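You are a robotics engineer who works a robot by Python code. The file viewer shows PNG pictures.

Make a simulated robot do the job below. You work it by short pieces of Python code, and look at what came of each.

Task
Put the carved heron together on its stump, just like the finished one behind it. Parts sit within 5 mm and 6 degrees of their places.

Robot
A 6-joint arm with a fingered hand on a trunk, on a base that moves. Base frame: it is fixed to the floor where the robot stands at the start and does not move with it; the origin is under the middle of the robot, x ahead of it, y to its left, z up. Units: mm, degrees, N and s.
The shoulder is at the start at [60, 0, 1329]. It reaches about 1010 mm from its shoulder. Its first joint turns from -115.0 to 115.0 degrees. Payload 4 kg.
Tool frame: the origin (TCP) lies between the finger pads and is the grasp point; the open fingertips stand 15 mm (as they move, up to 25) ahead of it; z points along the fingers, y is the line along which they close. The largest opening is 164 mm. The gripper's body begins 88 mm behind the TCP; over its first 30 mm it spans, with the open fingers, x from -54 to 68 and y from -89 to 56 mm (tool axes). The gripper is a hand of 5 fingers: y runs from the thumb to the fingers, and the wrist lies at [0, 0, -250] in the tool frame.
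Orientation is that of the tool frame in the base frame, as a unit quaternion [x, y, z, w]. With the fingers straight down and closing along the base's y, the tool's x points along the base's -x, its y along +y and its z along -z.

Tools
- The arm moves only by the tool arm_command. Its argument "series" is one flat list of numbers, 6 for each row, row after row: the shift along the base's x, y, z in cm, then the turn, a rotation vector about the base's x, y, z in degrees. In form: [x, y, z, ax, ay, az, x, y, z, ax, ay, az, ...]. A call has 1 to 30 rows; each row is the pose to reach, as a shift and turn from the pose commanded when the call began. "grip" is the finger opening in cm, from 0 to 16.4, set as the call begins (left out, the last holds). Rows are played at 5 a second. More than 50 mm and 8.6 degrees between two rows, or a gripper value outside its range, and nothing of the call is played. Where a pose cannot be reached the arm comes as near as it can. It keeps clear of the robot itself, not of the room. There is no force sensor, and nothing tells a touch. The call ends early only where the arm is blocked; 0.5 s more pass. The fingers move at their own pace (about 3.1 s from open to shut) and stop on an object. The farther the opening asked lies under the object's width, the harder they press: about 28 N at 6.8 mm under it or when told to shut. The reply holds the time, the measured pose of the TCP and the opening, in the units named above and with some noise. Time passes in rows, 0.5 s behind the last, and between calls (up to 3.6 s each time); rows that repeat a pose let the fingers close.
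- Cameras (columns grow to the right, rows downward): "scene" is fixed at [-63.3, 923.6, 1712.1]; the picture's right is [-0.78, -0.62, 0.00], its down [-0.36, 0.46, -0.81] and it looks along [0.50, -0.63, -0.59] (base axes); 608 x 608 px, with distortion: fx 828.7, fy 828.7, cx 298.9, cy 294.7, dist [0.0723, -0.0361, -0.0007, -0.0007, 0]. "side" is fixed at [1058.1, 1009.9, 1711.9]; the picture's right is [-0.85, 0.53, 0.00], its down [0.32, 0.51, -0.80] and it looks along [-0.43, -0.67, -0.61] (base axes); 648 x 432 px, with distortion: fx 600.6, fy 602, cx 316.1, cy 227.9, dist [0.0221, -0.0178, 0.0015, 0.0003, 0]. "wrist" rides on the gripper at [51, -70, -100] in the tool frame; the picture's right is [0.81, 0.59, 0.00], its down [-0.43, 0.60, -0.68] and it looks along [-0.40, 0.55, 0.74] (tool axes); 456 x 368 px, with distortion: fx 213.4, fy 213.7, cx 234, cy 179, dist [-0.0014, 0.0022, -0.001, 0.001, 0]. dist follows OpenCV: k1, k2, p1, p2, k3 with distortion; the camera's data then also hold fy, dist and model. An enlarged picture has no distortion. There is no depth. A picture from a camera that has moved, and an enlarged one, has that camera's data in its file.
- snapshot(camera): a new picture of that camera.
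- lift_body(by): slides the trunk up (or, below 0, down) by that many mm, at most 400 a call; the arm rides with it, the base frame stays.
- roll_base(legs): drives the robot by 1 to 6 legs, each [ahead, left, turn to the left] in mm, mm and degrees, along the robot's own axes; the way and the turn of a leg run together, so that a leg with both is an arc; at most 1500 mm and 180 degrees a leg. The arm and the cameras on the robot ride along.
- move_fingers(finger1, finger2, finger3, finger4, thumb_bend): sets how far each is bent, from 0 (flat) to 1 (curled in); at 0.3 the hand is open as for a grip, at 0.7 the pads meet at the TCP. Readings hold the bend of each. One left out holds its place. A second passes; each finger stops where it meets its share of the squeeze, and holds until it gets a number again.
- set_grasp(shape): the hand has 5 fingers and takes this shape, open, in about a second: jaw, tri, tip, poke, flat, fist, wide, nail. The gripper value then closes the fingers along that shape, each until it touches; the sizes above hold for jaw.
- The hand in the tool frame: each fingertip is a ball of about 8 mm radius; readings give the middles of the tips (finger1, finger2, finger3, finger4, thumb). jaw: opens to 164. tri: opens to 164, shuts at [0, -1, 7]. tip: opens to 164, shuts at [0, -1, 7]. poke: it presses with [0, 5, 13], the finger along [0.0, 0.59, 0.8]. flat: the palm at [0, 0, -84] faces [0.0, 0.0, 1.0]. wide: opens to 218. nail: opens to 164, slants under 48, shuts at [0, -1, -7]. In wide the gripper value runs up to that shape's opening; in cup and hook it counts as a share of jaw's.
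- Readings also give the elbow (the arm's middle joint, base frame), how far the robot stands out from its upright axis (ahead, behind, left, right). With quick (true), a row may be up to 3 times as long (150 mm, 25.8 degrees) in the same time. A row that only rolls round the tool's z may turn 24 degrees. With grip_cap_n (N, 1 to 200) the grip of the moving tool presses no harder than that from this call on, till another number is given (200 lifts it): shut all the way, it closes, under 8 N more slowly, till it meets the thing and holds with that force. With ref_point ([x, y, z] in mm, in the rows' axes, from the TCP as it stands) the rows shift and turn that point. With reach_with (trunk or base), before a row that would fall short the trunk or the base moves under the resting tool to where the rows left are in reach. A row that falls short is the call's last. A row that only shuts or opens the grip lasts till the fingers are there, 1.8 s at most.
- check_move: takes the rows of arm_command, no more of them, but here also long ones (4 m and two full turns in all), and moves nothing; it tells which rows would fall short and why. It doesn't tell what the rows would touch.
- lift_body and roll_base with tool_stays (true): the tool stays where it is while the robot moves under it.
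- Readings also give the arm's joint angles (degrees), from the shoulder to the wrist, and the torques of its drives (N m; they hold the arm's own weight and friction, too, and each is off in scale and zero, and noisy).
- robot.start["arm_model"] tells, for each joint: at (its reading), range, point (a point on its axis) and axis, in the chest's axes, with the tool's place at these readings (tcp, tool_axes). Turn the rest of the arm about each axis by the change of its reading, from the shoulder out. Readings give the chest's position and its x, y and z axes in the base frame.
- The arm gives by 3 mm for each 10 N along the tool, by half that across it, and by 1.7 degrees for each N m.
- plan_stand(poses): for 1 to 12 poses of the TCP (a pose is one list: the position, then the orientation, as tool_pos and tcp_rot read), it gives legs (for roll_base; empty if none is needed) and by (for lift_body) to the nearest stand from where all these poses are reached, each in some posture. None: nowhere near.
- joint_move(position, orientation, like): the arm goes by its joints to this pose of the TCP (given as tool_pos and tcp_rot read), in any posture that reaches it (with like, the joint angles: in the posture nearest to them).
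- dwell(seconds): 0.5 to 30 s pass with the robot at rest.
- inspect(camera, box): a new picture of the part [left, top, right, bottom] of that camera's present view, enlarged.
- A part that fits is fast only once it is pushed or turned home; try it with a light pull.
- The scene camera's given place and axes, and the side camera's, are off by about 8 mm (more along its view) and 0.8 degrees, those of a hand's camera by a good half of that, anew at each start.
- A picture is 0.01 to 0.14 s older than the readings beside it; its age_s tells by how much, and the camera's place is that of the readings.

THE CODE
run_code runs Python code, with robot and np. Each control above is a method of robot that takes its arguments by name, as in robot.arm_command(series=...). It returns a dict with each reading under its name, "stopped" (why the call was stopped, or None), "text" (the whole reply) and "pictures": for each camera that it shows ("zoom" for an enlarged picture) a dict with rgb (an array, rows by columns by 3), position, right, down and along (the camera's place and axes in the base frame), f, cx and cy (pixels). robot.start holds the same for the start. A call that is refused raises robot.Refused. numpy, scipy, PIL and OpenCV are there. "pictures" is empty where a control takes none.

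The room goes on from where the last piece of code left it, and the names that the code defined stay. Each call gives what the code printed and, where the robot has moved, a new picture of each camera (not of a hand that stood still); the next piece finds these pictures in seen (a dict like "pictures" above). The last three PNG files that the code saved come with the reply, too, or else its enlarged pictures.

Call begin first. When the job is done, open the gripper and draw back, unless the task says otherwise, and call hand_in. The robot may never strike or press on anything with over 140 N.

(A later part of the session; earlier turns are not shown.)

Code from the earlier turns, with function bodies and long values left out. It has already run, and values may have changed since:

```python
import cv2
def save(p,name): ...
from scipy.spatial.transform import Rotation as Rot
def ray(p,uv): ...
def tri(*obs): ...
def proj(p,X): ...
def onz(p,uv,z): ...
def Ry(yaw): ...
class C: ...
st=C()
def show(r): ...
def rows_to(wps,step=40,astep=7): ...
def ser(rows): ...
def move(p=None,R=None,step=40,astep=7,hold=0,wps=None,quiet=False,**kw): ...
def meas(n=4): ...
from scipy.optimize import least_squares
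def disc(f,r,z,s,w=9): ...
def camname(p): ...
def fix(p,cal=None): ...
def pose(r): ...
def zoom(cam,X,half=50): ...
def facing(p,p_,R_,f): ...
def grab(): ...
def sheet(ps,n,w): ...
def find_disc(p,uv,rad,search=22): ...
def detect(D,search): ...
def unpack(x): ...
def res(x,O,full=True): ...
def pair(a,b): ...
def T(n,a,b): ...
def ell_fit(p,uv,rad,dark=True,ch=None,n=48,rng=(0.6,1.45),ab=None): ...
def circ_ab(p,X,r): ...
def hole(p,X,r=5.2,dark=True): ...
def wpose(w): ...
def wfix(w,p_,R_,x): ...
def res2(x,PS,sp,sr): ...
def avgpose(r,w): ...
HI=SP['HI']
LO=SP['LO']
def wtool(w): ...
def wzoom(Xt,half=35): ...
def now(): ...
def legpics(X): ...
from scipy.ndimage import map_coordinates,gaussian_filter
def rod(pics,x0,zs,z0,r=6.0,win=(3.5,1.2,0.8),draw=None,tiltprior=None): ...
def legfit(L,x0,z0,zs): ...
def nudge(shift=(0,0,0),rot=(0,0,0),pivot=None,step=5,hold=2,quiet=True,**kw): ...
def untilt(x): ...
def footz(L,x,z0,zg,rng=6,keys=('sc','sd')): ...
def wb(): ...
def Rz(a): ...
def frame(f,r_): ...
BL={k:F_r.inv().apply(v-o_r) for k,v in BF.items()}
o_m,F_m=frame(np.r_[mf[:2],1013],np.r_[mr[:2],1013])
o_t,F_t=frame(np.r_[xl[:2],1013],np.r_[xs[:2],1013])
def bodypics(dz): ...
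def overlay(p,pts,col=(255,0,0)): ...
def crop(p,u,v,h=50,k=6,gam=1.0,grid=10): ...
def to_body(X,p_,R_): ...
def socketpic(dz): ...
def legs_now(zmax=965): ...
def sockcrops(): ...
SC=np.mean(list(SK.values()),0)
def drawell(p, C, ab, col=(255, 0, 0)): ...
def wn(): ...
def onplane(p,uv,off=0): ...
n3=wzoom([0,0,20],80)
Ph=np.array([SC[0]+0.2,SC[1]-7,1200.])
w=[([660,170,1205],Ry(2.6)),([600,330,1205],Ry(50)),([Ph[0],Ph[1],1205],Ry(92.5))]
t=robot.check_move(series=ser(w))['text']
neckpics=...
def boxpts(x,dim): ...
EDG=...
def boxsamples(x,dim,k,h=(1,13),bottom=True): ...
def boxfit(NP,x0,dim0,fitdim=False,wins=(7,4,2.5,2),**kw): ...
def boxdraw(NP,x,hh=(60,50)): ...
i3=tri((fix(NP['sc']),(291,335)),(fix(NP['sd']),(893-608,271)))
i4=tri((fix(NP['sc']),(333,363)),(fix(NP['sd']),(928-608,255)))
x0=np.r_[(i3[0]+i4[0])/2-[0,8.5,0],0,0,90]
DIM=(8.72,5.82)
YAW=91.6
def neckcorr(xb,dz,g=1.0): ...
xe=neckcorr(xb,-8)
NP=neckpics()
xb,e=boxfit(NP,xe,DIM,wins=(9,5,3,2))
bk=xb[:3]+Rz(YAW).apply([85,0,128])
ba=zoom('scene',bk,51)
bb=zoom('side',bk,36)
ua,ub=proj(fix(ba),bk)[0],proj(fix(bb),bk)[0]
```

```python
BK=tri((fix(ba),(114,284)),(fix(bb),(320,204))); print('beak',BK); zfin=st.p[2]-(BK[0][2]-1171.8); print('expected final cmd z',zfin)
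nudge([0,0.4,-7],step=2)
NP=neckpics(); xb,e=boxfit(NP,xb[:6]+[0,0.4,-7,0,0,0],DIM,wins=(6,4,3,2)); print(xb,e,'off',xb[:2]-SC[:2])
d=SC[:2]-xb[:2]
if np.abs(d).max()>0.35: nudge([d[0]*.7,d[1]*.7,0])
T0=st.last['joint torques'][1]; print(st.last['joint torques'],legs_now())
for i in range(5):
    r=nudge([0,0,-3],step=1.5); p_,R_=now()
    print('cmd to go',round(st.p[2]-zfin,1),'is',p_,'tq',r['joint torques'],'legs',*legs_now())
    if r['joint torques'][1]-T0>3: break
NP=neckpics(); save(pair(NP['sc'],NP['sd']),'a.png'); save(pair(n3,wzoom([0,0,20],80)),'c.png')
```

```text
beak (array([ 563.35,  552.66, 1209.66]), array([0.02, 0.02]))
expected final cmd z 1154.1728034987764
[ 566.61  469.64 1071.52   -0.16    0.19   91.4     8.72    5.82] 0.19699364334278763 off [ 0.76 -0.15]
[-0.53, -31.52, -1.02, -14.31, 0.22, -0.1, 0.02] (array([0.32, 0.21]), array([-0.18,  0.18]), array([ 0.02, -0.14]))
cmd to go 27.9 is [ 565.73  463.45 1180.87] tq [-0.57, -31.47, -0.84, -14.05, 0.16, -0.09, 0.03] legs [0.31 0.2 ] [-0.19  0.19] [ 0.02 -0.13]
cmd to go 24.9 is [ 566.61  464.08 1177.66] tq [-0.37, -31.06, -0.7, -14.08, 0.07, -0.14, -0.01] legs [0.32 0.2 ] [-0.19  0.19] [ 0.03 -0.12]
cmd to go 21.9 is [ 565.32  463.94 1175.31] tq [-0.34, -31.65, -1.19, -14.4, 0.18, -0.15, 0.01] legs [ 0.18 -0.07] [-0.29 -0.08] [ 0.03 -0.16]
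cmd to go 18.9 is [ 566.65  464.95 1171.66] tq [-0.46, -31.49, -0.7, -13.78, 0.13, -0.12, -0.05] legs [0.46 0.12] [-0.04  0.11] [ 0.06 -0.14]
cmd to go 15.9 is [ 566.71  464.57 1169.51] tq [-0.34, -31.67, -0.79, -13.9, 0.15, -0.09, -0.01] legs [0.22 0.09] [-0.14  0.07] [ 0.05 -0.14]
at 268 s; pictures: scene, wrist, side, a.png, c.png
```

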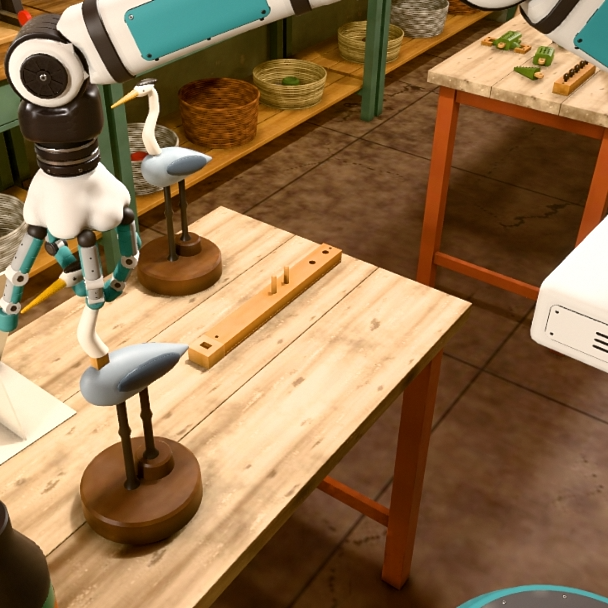

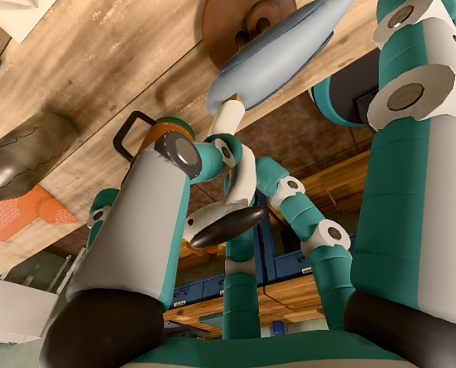

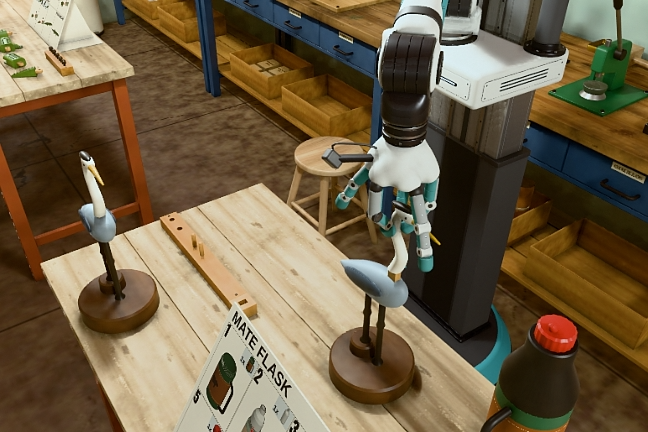

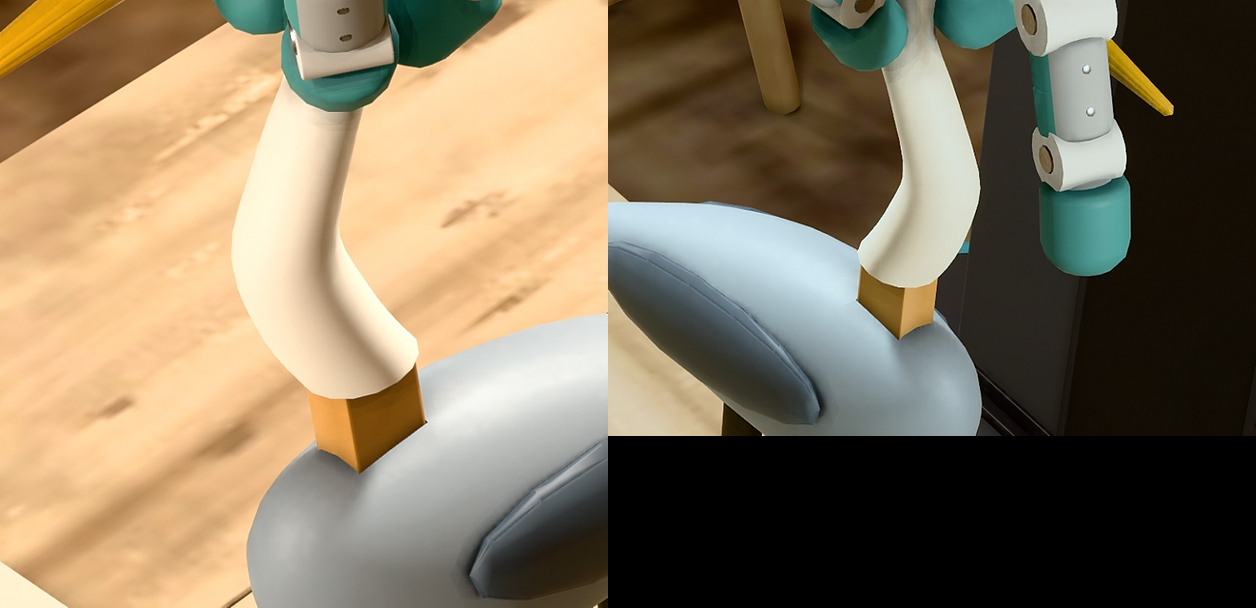

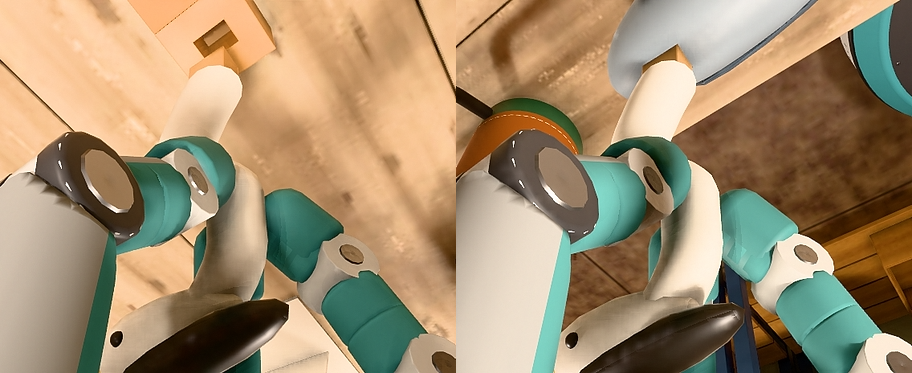

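```python
for dz in [-4,-4,-4,-2,-2,-1.5,-1.5,-1.5,-1.5]:
    r=nudge([0,0,dz],step=1.5); p_,R_=now()
    print('cmd to go',round(st.p[2]-zfin,1),'is',p_,'tq',r['joint torques'],'legs',*legs_now())
    if r['joint torques'][1]-T0>6: break
NP=neckpics(); save(pair(NP['sc'],NP['sd']),'a.png'); save(pair(n3,wzoom([0,0,20],80)),'c.png')
```

```text
cmd to go 11.9 is [ 566.06  464.27 1164.29] tq [-0.84, -31.94, -0.96, -13.67, 0.21, -0.06, 0.02] legs [0.07 0.14] [-0.22  0.14] [ 0.03 -0.11]
cmd to go 7.9 is [ 566.57  463.86 1161.14] tq [-0.53, -31.7, -1.15, -14.1, 0.12, -0.11, 0.06] legs [ 0.1 -0.2] [-0.05 -0.2 ] [ 0.07 -0.19]
cmd to go 3.9 is [ 565.65  465.44 1157.49] tq [-0.71, -32.18, -0.97, -13.76, 0.14, -0.15, -0.01] legs [0.19 0.  ] [0.04 0.01] [ 0.08 -0.19]
cmd to go 1.9 is [ 566.9   464.27 1155.55] tq [-0.24, -32.02, -0.54, -13.81, 0.1, -0.12, 0.0] legs [ 1.01 -0.16] [ 0.53 -0.19] [ 0.23 -0.23]
cmd to go -0.1 is [ 566.94  464.79 1153.48] tq [-0.44, -32.12, -0.64, -14.03, 0.14, -0.14, 0.05] legs [ 0.63 -0.04] [ 0.17 -0.04] [ 0.19 -0.22]
cmd to go -1.6 is [ 566.28  464.92 1152.59] tq [-0.49, -29.78, -0.79, -13.03, 0.19, -0.14, 0.04] legs [0.38 0.57] [-0.05  0.43] [ 0.16 -0.14]
cmd to go -3.1 is [ 566.46  464.53 1152.27] tq [-0.17, -29.9, -0.59, -12.12, 0.16, -0.21, -0.05] legs [0.06 0.31] [-0.49  0.15] [ 0.13 -0.18]
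cmd to go -4.6 is [ 566.67  464.75 1151.9 ] tq [-0.44, -26.84, -0.74, -10.95, 0.04, -0.1, 0.0] legs [ 0.85 -0.92] [ 0.09 -1.05] [ 0.25 -0.34]
cmd to go -6.1 is [ 565.9   464.84 1151.08] tq [-0.53, -25.12, -0.86, -9.8, 0.04, -0.12, -0.01] legs [ 0.58 -1.04] [-0.1  -1.22] [ 0.25 -0.36]
at 280 s; pictures: scene, wrist, side, a.png, c.png
```

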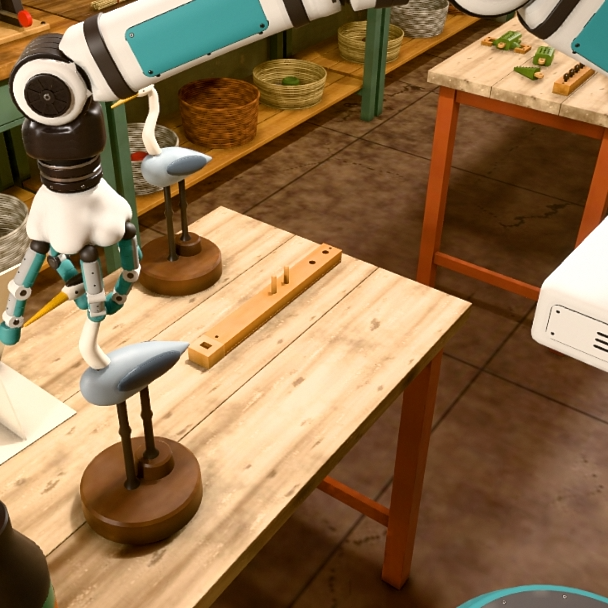

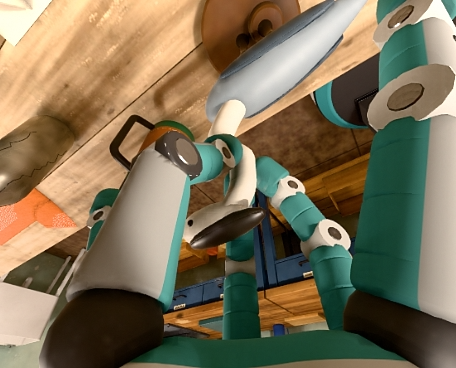

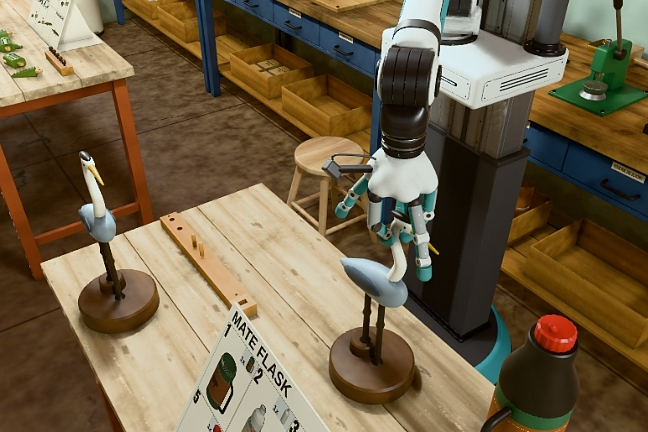

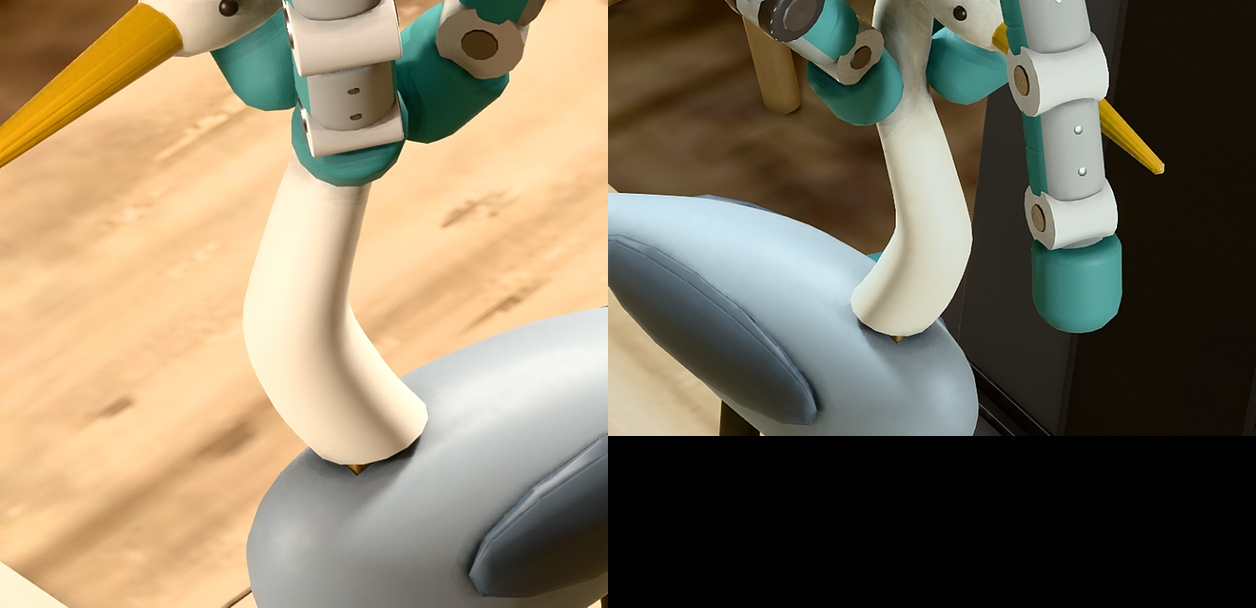

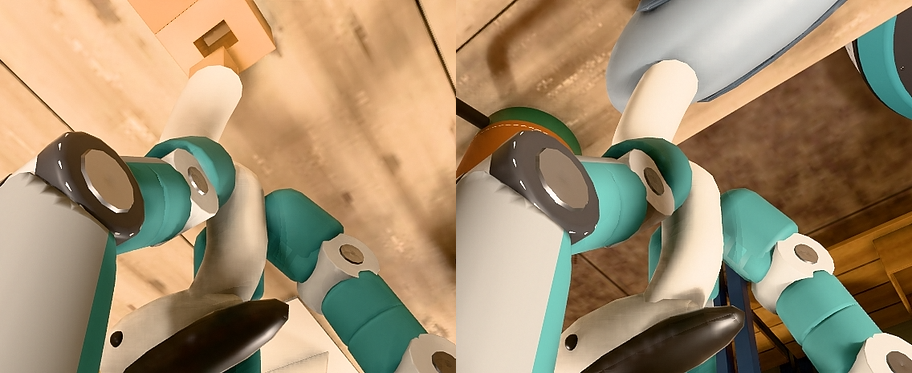

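```python
r=nudge([0,0,5],step=1.5); print(r['joint torques'],legs_now())
r=move(grip=2.5,hold=3,quiet=True); r=move(grip=6.5,hold=5); print(r['fingertips'])
t=robot.check_move(series=ser([(st.p+[0,0,85],st.R),(np.array([520,250,1240]),st.R)]))['text']; print(t)
r=move(st.p+[0,0,85],step=8); print('out of reach' in r['text'])
```

```text
[-0.67, -30.96, -0.74, -12.83, 0.19, -0.18, 0.0] (array([-0.16,  0.26]), array([-0.61,  0.15]), array([ 0.08, -0.17]))
t 285.6 stop None pos [ 566.4  462.9 1152.6] cmd [ 565.47  463.79 1153.03] roterr [-0.14 -0.23 -0.1 ] w 65.3 J [ -42.    50.8    0.    61.5    1.1   68.7 -142.5]
[[113.3, -36.1, -10.5], [24.3, 32.9, 6.9], [-24.0, 32.5, 6.3], [-112.3, -35.8, -10.3], [-0.6, -40.9, 7.2]]
every row is in reach
fingertips at the last pose, as now bent (base frame): [[565.0, 140.0, 1249.0], [489.0, 224.0, 1233.0], [485.0, 272.0, 1234.0], [548.0, 364.0, 1249.0], [561.0, 253.0, 1231.0]]
t 288.2 stop None pos [ 565.4  464.2 1237.7] cmd [ 565.47  463.79 1238.03] roterr [-0.13 -0.39 -0.1 ] w 65.3 J [ -42.    46.7    0.    56.1    1.    78.  -142.3]
False
at 288 s; pictures: scene, wrist, side, 575_zoom.png, 576_zoom.png
```

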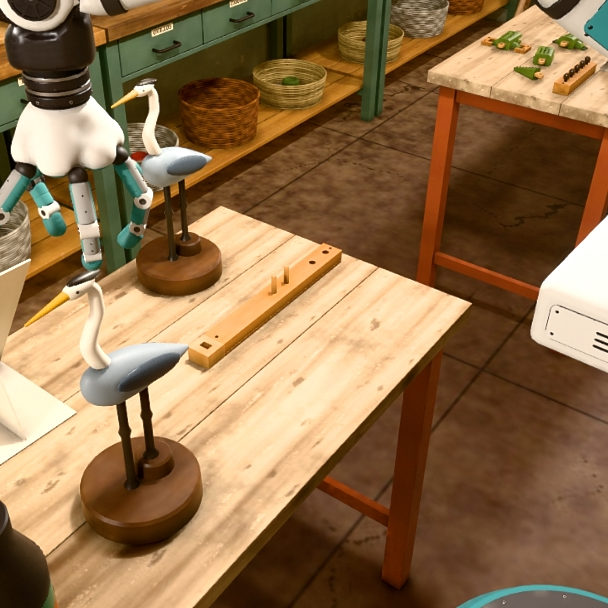

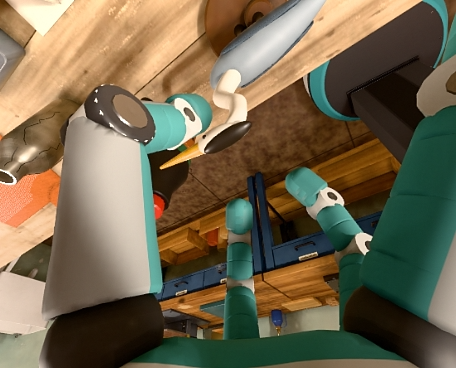

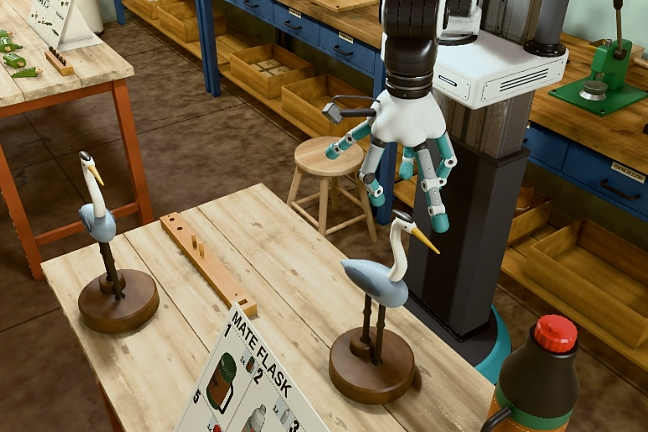

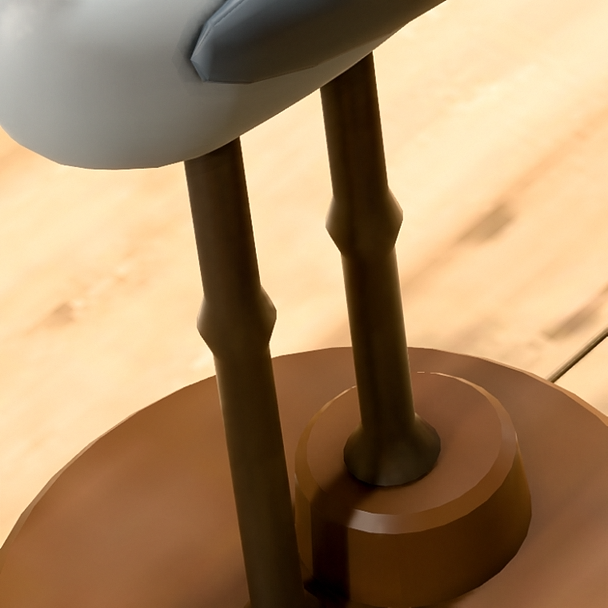

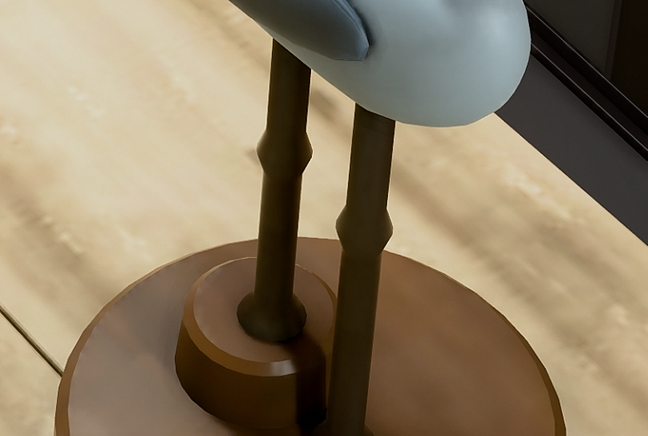

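```python
move(wps=[([510,280,1240],Ry(70)),([450,-150,1220],Ry(0))],step=30,astep=6,hold=2)
robot.set_grasp(shape='jaw'); robot.dwell(seconds=8)
print('legs',legs_now())
F=dict(sc=zoom('scene',o_t+[0,45,125],62),sd=zoom('side',o_t+[0,45,125],42),scb=zoom('scene',o_t+[0,-10,10],66),sdb=zoom('side',o_t+[0,-10,10],42))
MF={'beak':T('mneck',(133,202),(965,165))[0],'crest':T('mneck',(279,73),(886,29))[0]}
ex={k:o_t+F_t.apply(F_m.inv().apply(v-o_m)) for k,v in MF.items()}; print(ex)
pts={k:o_t+F_t.apply(v) for k,v in BL.items()}
save(pair(overlay(F['sc'],list(ex.values())),overlay(F['sd'],list(ex.values()))),'a.png')
save(pair(overlay(F['scb'],[pts['tail'],pts['wrR'],pts['wrL']]),overlay(F['sdb'],[pts['tail'],pts['wrR'],pts['wrL']])),'b.png')
Lf=dict(sc=zoom('scene',[567,431,870],60),sd=zoom('side',[567,431,870],42)); save(pair(Lf['sc'],Lf['sd']),'c.png')
print(footz(Lf,np.r_[LO[:2],0,0],840,839).ravel(),footz(Lf,np.r_[HI[:2],0,0],865,864).ravel())
```

```text
t 294.2 stop None pos [ 451.3 -148.5 1218.5] cmd [ 450. -150. 1220.] roterr [-0.11  0.    0.  ] w 65.3 J [  21.1    4.8    0.   121.4    0.1   53.8 -111.2]
legs (array([ 0.04, -0.  ]), array([-0.44, -0.08]), array([ 0.12, -0.2 ]))
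{'beak': array([ 561.  ,  551.76, 1171.54]), 'crest': array([ 563.96,  494.81, 1189.01])}
[839.4  10.9 839.2  10.9] [862.7  10.7 864.2  10.9]
at 303 s; pictures: scene, wrist, side, a.png, b.png, c.png
```

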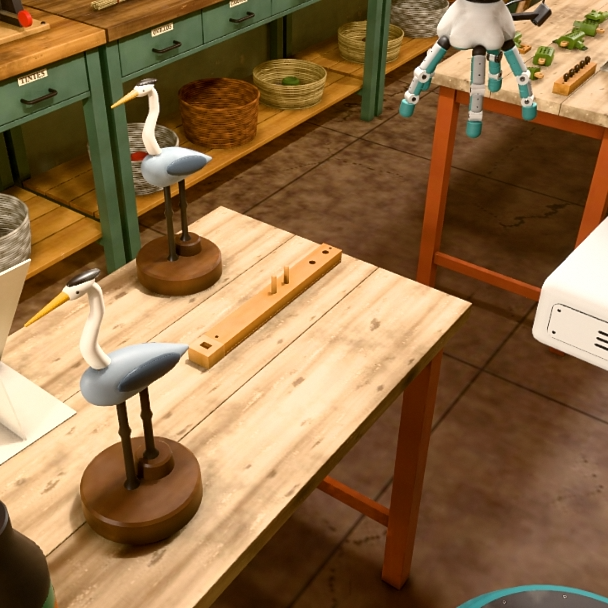

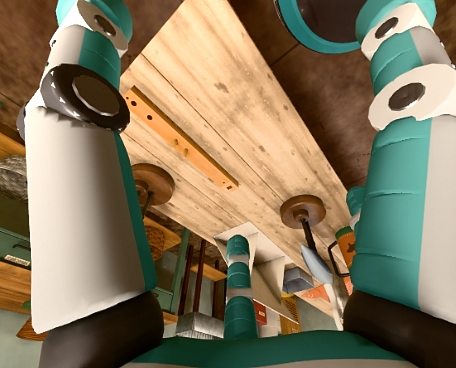

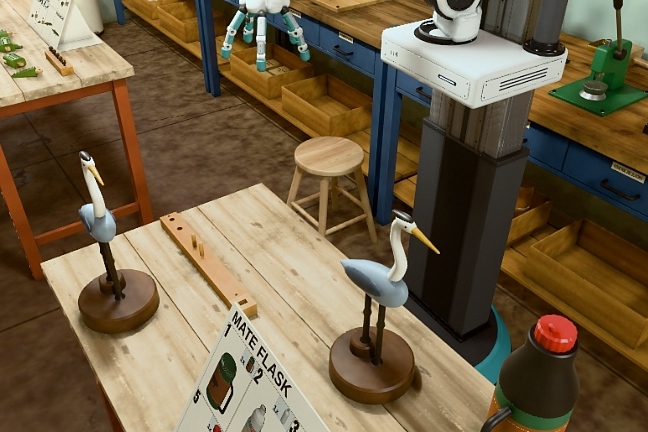

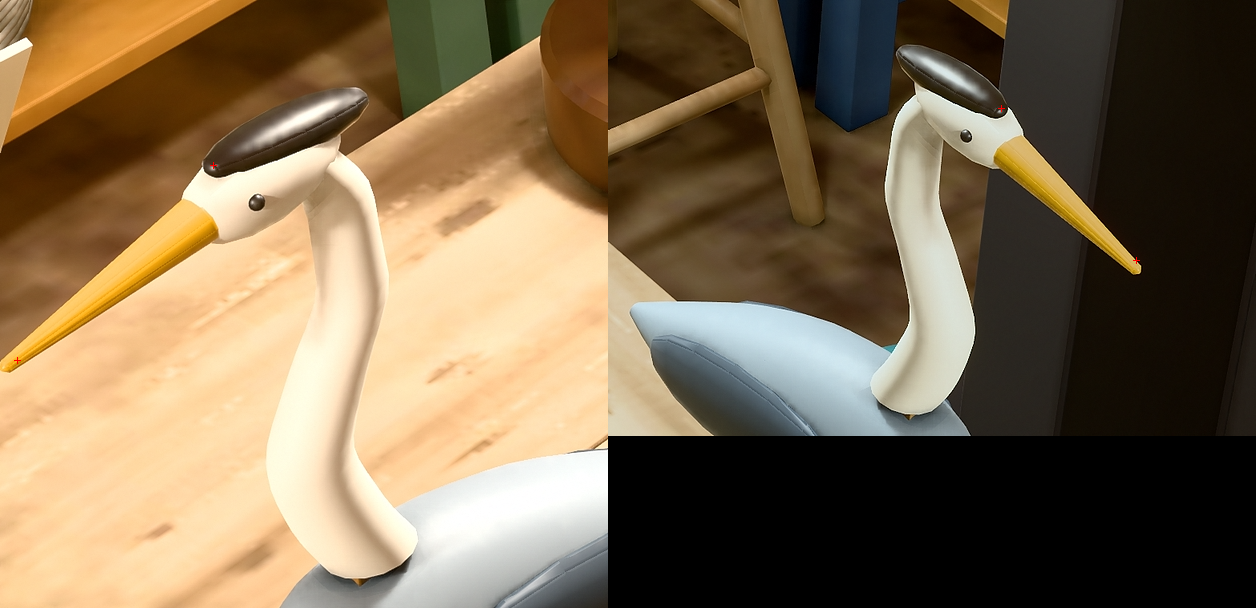

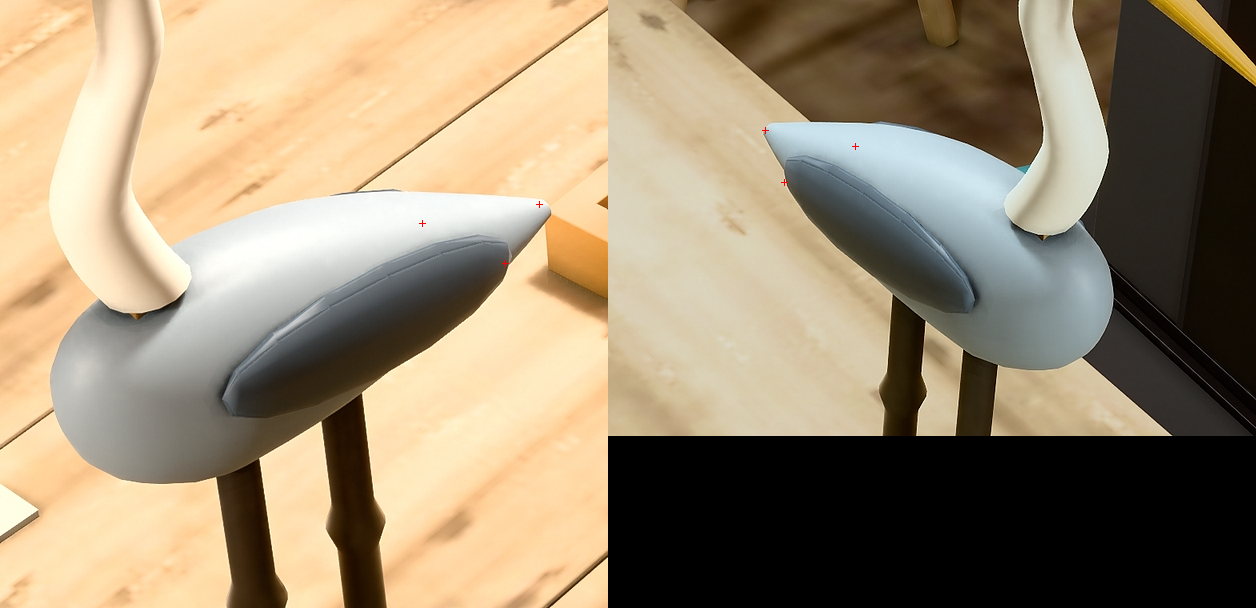

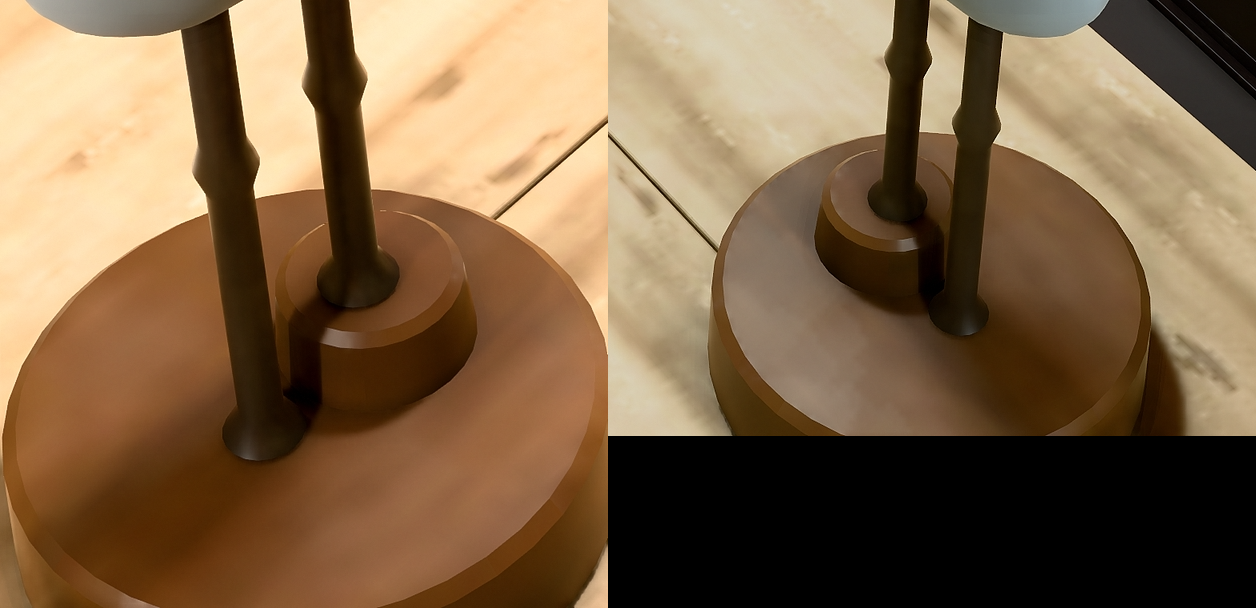

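```python
for k,u1,u2 in [('beak',(6,367),(1136-608,269)),('crest',(209,168),(1002-608,112))]:
    X,e=tri((fix(F['sc']),u1),(fix(F['sd']),u2)); print(k,X,'off model',X-ex[k],np.linalg.norm(X-ex[k]),e)
print('tail',tri((fix(F['scb']),(546,208)),(fix(F['sdb']),(767-608,129)))[0]-pts['tail'])
```

```text
beak [ 562.46  553.66 1170.26] off model [ 1.46  1.9  -1.28] 2.7177538038009477 [0.14 0.14]
crest [ 564.26  495.78 1188.41] off model [ 0.3   0.97 -0.6 ] 1.1789594161260053 [0.12 0.12]
tail [-1.78 -1.19 -1.23]
at 303 s; pictures: none, as the robot has not moved
```

Request:
hand_in()

```text
Handed in.
```

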